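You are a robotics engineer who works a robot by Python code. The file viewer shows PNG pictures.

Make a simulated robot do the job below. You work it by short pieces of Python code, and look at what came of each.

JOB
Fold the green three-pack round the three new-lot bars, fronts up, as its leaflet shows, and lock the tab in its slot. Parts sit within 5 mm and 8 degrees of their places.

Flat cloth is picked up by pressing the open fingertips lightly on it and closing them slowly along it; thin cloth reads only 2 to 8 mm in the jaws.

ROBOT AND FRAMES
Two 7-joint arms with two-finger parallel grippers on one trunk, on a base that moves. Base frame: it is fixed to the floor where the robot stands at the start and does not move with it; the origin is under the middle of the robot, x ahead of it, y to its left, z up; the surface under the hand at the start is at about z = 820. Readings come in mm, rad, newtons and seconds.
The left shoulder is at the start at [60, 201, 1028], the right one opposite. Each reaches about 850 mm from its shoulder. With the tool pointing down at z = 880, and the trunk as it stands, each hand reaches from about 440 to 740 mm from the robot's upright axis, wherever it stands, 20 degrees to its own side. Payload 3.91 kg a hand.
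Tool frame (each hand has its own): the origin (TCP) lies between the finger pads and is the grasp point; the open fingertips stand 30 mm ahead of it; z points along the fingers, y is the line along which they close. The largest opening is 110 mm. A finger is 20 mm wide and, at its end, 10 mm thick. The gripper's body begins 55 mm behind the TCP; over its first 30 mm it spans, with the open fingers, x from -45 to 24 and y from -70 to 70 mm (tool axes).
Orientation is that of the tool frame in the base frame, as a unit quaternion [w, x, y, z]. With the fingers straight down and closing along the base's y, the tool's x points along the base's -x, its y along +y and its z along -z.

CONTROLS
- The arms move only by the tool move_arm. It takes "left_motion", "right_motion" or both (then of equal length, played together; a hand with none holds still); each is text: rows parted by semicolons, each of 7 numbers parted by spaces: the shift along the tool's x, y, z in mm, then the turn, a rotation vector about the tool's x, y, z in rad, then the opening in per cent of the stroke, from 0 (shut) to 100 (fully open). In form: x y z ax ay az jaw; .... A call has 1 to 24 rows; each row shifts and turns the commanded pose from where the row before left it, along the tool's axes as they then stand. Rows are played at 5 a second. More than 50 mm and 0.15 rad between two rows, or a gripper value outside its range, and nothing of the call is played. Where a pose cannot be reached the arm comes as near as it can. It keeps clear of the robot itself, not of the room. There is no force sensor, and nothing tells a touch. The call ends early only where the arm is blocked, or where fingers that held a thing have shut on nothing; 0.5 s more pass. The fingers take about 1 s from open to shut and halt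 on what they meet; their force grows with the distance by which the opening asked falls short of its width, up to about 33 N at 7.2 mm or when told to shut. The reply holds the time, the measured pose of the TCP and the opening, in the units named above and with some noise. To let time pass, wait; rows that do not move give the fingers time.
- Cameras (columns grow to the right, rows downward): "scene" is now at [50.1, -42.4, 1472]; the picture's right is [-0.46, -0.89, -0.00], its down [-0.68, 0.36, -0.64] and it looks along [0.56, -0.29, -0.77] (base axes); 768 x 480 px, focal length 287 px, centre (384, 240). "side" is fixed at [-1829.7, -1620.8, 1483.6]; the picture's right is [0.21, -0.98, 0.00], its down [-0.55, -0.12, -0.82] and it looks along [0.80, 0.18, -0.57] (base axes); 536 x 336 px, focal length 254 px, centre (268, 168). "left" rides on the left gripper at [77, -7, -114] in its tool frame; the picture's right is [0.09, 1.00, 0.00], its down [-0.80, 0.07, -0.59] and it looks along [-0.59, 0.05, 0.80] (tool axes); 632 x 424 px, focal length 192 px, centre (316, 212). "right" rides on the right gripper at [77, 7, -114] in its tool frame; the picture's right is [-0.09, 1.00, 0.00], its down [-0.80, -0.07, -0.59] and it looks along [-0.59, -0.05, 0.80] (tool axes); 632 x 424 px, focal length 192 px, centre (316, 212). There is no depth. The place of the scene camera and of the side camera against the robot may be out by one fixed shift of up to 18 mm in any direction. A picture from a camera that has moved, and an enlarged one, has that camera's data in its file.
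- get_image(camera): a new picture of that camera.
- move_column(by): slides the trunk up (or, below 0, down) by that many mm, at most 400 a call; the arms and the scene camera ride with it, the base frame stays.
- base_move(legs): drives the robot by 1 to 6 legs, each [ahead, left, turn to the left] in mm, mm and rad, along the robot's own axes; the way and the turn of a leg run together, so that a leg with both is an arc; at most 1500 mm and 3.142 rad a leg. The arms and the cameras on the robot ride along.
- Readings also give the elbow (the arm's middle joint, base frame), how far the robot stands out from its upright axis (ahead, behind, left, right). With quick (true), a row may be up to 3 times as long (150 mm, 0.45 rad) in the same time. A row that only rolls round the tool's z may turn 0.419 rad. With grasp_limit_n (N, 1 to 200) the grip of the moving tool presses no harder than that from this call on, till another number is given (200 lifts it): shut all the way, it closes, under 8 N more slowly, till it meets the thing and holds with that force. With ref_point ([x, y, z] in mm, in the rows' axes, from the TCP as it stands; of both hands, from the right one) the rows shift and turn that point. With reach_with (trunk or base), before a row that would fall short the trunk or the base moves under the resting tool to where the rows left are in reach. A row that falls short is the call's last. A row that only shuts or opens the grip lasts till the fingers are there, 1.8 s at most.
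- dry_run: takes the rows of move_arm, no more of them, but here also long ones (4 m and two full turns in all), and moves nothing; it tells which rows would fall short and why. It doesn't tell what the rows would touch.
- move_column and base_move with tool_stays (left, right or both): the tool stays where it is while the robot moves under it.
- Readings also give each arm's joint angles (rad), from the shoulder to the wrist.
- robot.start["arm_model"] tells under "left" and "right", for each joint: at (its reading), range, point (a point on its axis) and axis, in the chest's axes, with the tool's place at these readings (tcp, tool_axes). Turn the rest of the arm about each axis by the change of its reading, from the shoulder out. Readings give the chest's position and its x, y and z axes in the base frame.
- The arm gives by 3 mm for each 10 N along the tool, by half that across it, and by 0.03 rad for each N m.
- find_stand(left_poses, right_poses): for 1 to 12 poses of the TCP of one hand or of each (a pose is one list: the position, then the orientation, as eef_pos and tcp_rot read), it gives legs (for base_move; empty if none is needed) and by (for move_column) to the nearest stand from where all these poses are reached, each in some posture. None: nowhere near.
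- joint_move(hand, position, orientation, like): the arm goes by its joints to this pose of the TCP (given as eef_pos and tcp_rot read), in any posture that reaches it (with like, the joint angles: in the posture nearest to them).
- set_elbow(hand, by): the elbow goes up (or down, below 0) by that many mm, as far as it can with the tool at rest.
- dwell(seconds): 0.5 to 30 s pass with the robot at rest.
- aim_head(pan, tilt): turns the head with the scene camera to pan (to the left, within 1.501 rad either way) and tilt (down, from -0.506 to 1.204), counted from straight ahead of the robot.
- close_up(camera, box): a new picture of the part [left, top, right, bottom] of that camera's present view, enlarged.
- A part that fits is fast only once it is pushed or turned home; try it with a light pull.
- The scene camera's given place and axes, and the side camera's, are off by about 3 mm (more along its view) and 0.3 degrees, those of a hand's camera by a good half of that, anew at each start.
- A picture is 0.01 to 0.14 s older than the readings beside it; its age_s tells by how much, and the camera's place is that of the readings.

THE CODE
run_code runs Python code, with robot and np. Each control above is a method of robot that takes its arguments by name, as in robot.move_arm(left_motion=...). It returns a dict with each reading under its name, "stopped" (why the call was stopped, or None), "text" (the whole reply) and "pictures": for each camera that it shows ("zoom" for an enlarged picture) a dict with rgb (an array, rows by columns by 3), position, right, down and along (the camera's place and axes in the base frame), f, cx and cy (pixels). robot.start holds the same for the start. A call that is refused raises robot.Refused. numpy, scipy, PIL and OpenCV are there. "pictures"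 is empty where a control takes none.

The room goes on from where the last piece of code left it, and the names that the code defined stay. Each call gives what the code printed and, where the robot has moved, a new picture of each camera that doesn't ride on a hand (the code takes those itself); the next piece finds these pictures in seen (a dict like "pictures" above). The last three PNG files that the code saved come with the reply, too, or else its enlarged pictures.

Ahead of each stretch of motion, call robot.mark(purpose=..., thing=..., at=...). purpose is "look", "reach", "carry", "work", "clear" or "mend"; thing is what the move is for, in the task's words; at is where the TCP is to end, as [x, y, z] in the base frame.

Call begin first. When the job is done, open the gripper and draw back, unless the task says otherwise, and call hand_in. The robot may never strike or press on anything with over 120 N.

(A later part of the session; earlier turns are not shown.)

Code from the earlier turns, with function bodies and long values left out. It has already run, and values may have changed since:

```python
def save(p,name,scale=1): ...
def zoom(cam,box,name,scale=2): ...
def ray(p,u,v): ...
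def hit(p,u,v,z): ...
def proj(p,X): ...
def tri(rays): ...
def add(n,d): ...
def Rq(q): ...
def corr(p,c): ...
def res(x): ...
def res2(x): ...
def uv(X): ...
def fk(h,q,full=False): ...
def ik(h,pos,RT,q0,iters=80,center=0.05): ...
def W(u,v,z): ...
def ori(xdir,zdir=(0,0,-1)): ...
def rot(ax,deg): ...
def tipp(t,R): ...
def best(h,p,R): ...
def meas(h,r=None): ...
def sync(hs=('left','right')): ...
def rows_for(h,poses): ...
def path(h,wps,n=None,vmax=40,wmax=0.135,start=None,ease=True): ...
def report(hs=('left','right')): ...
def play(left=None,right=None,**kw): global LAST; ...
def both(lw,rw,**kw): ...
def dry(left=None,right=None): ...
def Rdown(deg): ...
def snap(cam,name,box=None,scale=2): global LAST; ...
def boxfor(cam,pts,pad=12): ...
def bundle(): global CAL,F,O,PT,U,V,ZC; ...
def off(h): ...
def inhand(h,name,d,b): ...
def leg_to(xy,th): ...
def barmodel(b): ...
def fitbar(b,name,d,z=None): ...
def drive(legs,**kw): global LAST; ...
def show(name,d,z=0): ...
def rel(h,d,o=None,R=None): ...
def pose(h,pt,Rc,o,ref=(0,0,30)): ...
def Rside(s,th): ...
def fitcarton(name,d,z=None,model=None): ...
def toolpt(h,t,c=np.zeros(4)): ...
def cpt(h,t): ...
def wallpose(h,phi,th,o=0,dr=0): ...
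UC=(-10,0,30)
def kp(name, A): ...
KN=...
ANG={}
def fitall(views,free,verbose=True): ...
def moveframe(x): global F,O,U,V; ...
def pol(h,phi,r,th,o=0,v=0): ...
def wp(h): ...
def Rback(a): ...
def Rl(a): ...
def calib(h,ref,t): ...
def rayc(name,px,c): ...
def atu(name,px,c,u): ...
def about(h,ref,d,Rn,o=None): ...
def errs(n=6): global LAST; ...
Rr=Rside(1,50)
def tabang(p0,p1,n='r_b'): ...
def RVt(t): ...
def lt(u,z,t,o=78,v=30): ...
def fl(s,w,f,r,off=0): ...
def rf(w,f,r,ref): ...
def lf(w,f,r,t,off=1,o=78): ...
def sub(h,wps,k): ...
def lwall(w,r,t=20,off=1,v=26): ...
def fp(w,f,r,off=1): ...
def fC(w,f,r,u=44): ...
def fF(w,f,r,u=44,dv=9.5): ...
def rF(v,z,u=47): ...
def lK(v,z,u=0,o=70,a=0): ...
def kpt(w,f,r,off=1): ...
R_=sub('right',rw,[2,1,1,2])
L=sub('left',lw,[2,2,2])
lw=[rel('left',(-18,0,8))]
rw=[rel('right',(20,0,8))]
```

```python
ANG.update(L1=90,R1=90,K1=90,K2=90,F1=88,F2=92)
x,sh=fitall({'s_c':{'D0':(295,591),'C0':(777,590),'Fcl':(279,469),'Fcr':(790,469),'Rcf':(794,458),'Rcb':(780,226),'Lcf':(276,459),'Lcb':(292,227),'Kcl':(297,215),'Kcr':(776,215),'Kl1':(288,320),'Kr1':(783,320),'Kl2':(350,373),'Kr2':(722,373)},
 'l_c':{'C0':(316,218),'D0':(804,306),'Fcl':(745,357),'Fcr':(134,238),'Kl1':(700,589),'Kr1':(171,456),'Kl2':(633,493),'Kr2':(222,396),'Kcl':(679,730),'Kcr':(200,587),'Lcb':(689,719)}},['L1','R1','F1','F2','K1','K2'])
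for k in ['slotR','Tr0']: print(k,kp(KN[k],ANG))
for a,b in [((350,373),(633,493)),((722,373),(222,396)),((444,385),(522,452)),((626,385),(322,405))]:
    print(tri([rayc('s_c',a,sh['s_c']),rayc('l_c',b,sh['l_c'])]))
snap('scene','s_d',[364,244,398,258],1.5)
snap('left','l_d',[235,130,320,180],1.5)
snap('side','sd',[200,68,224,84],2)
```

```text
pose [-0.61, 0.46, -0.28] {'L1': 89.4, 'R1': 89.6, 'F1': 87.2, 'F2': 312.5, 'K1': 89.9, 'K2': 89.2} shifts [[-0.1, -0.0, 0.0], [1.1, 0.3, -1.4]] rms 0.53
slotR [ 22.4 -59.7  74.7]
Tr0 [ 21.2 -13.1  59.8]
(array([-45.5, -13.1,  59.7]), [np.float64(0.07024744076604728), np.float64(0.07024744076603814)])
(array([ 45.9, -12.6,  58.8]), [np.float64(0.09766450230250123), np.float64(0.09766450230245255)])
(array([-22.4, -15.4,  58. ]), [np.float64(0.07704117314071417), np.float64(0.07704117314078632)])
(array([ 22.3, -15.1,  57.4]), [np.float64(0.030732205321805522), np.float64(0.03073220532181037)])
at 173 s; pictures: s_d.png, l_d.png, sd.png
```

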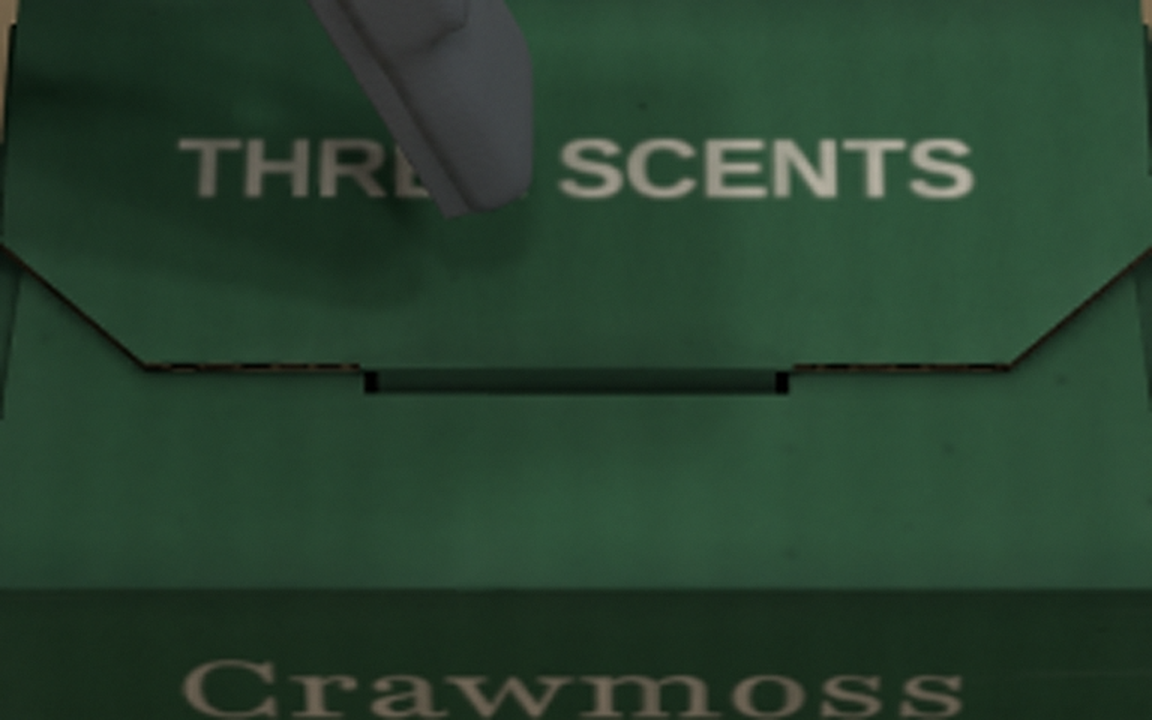

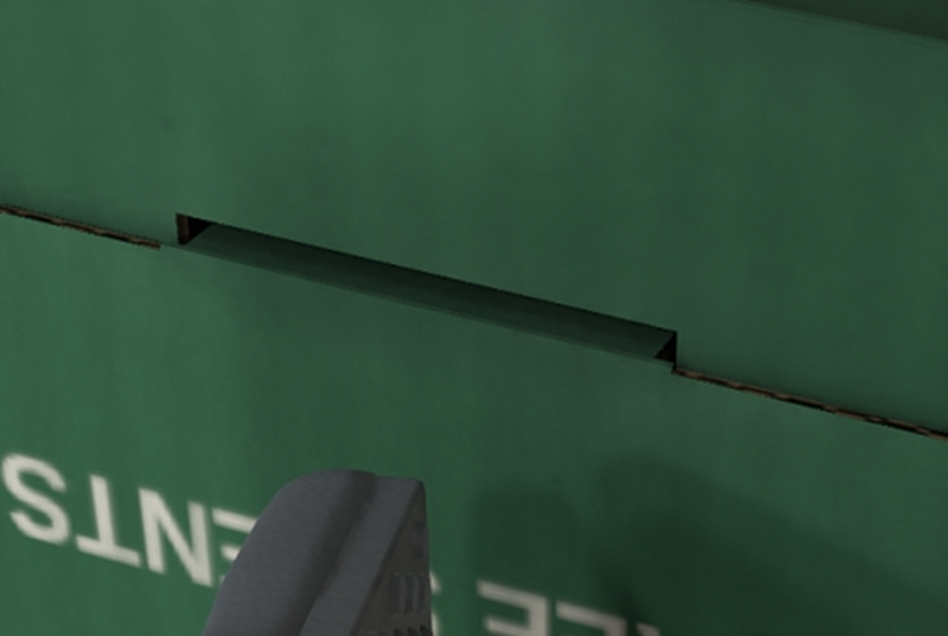

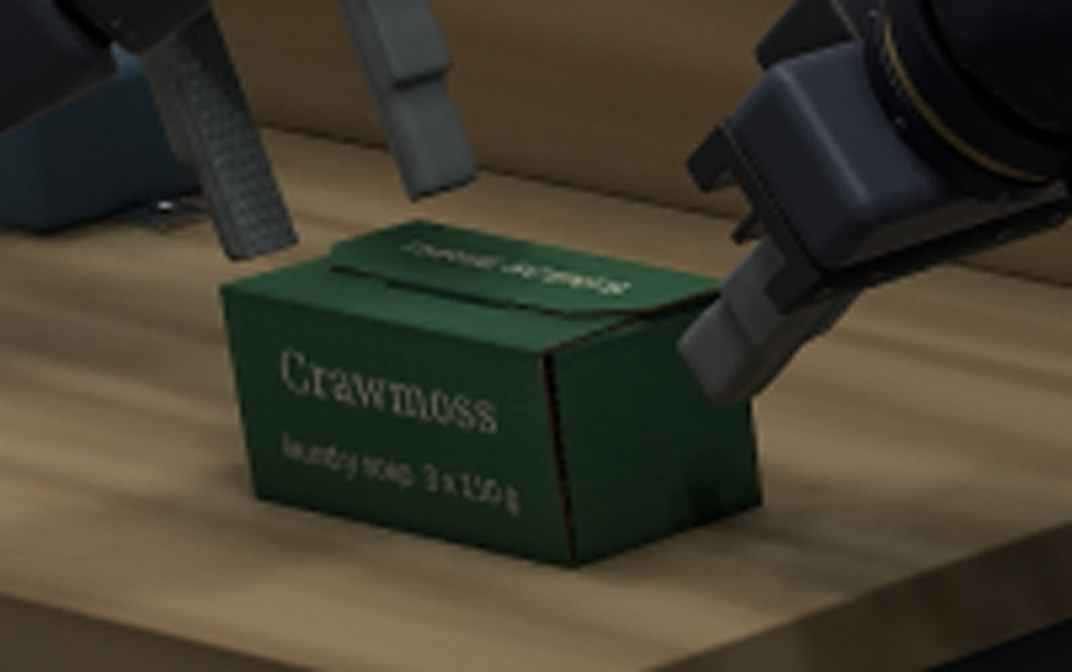

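```python
lw=[rel('left',(-15,-3,45),75),rel('left',(-70,-45,135),110)]
rw=[rel('right',(25,-3,35),20),rel('right',(70,-45,135),110)]
L,R_=both(lw,rw,vmax=30);dry(L,R_)
robot.mark(purpose='clear',thing='green three-pack',at=[float(x) for x in lw[-1][0]])
play(L,R_)
LAST=robot.dwell(seconds=3);report()
snap('scene','s_c',[345,215,425,285],1.5)
snap('side','sd',[150,35,260,105],2)
snap('right','r_c',None,1.5)
```

```text
every row is in reach
left tip uvz [-118.1  -45.4  202.9] err [-0.4 -1.1  0.8] rot err deg [0.3 0.2 0. ] open 110.3 q [-0.222, 0.321, -0.017, 1.637, 0.0, 1.175, 0.211]
right tip uvz [157.  -41.9 182.2] err [ 0.   3.1 -1.3] rot err deg [ 0.  -0.2 -0.4] open 110.1 q [0.674, 0.447, 0.614, 1.667, 0.288, 1.171, -1.796]
left tip uvz [-117.8  -45.3  202.7] err [-0.1 -1.   0.6] rot err deg [0.3 0.2 0. ] open 110.3 q [-0.223, 0.321, -0.017, 1.637, 0.0, 1.175, 0.213]
right tip uvz [157.  -41.8 181.8] err [-0.   3.2 -1.7] rot err deg [-0.1 -0.2 -0.4] open 110.1 q [0.674, 0.449, 0.613, 1.667, 0.288, 1.171, -1.796]
at 178 s; pictures: scene, side, s_c.png, sd.png, r_c.png
```

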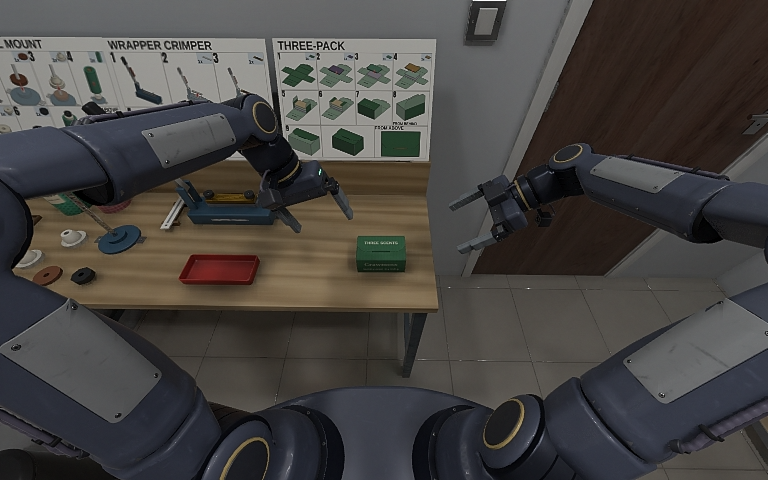

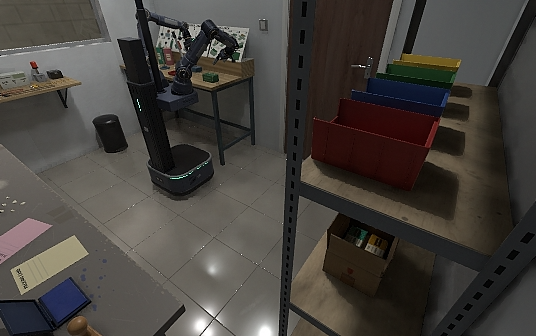

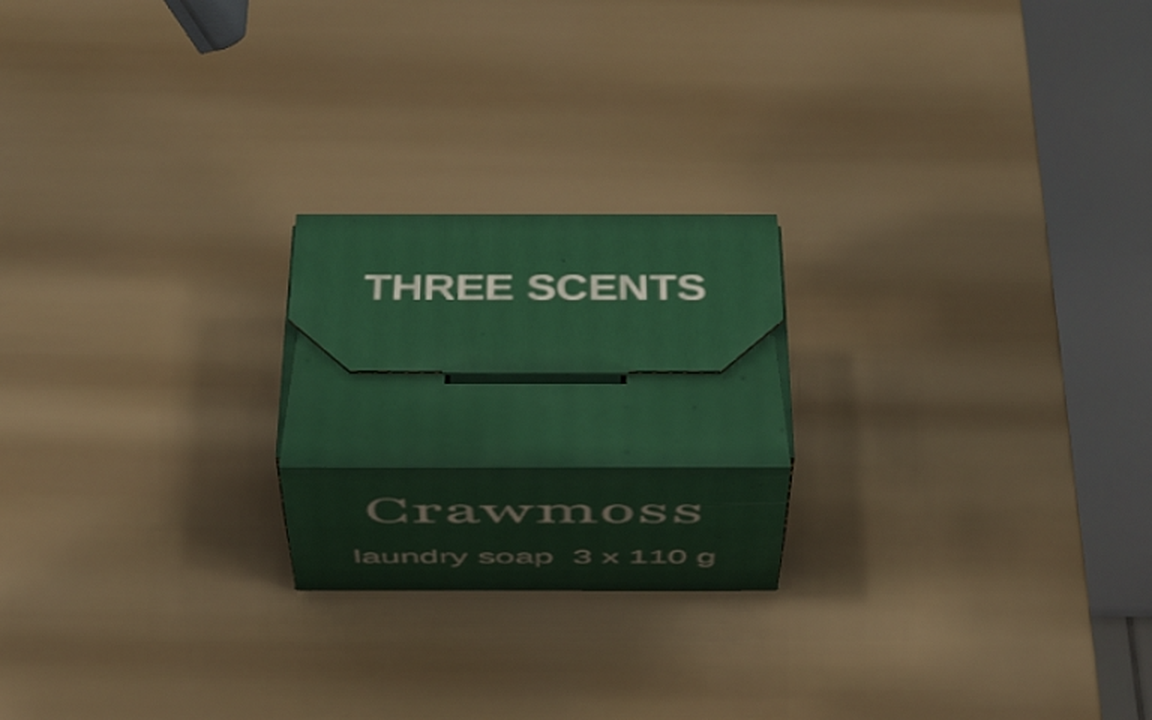

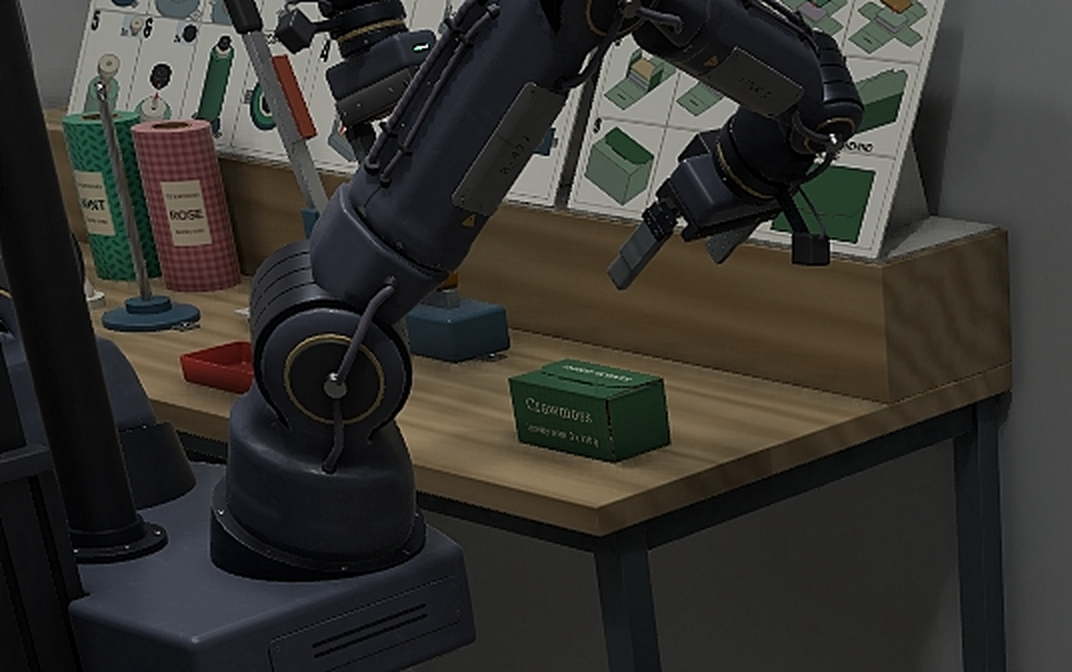

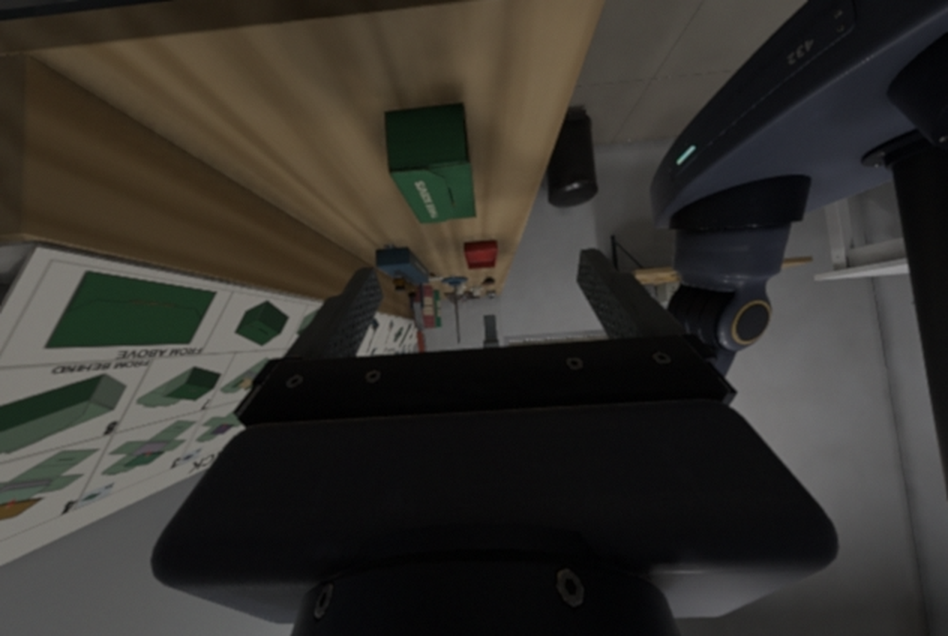

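Request:
hand_in()

```text
Handed in.
```

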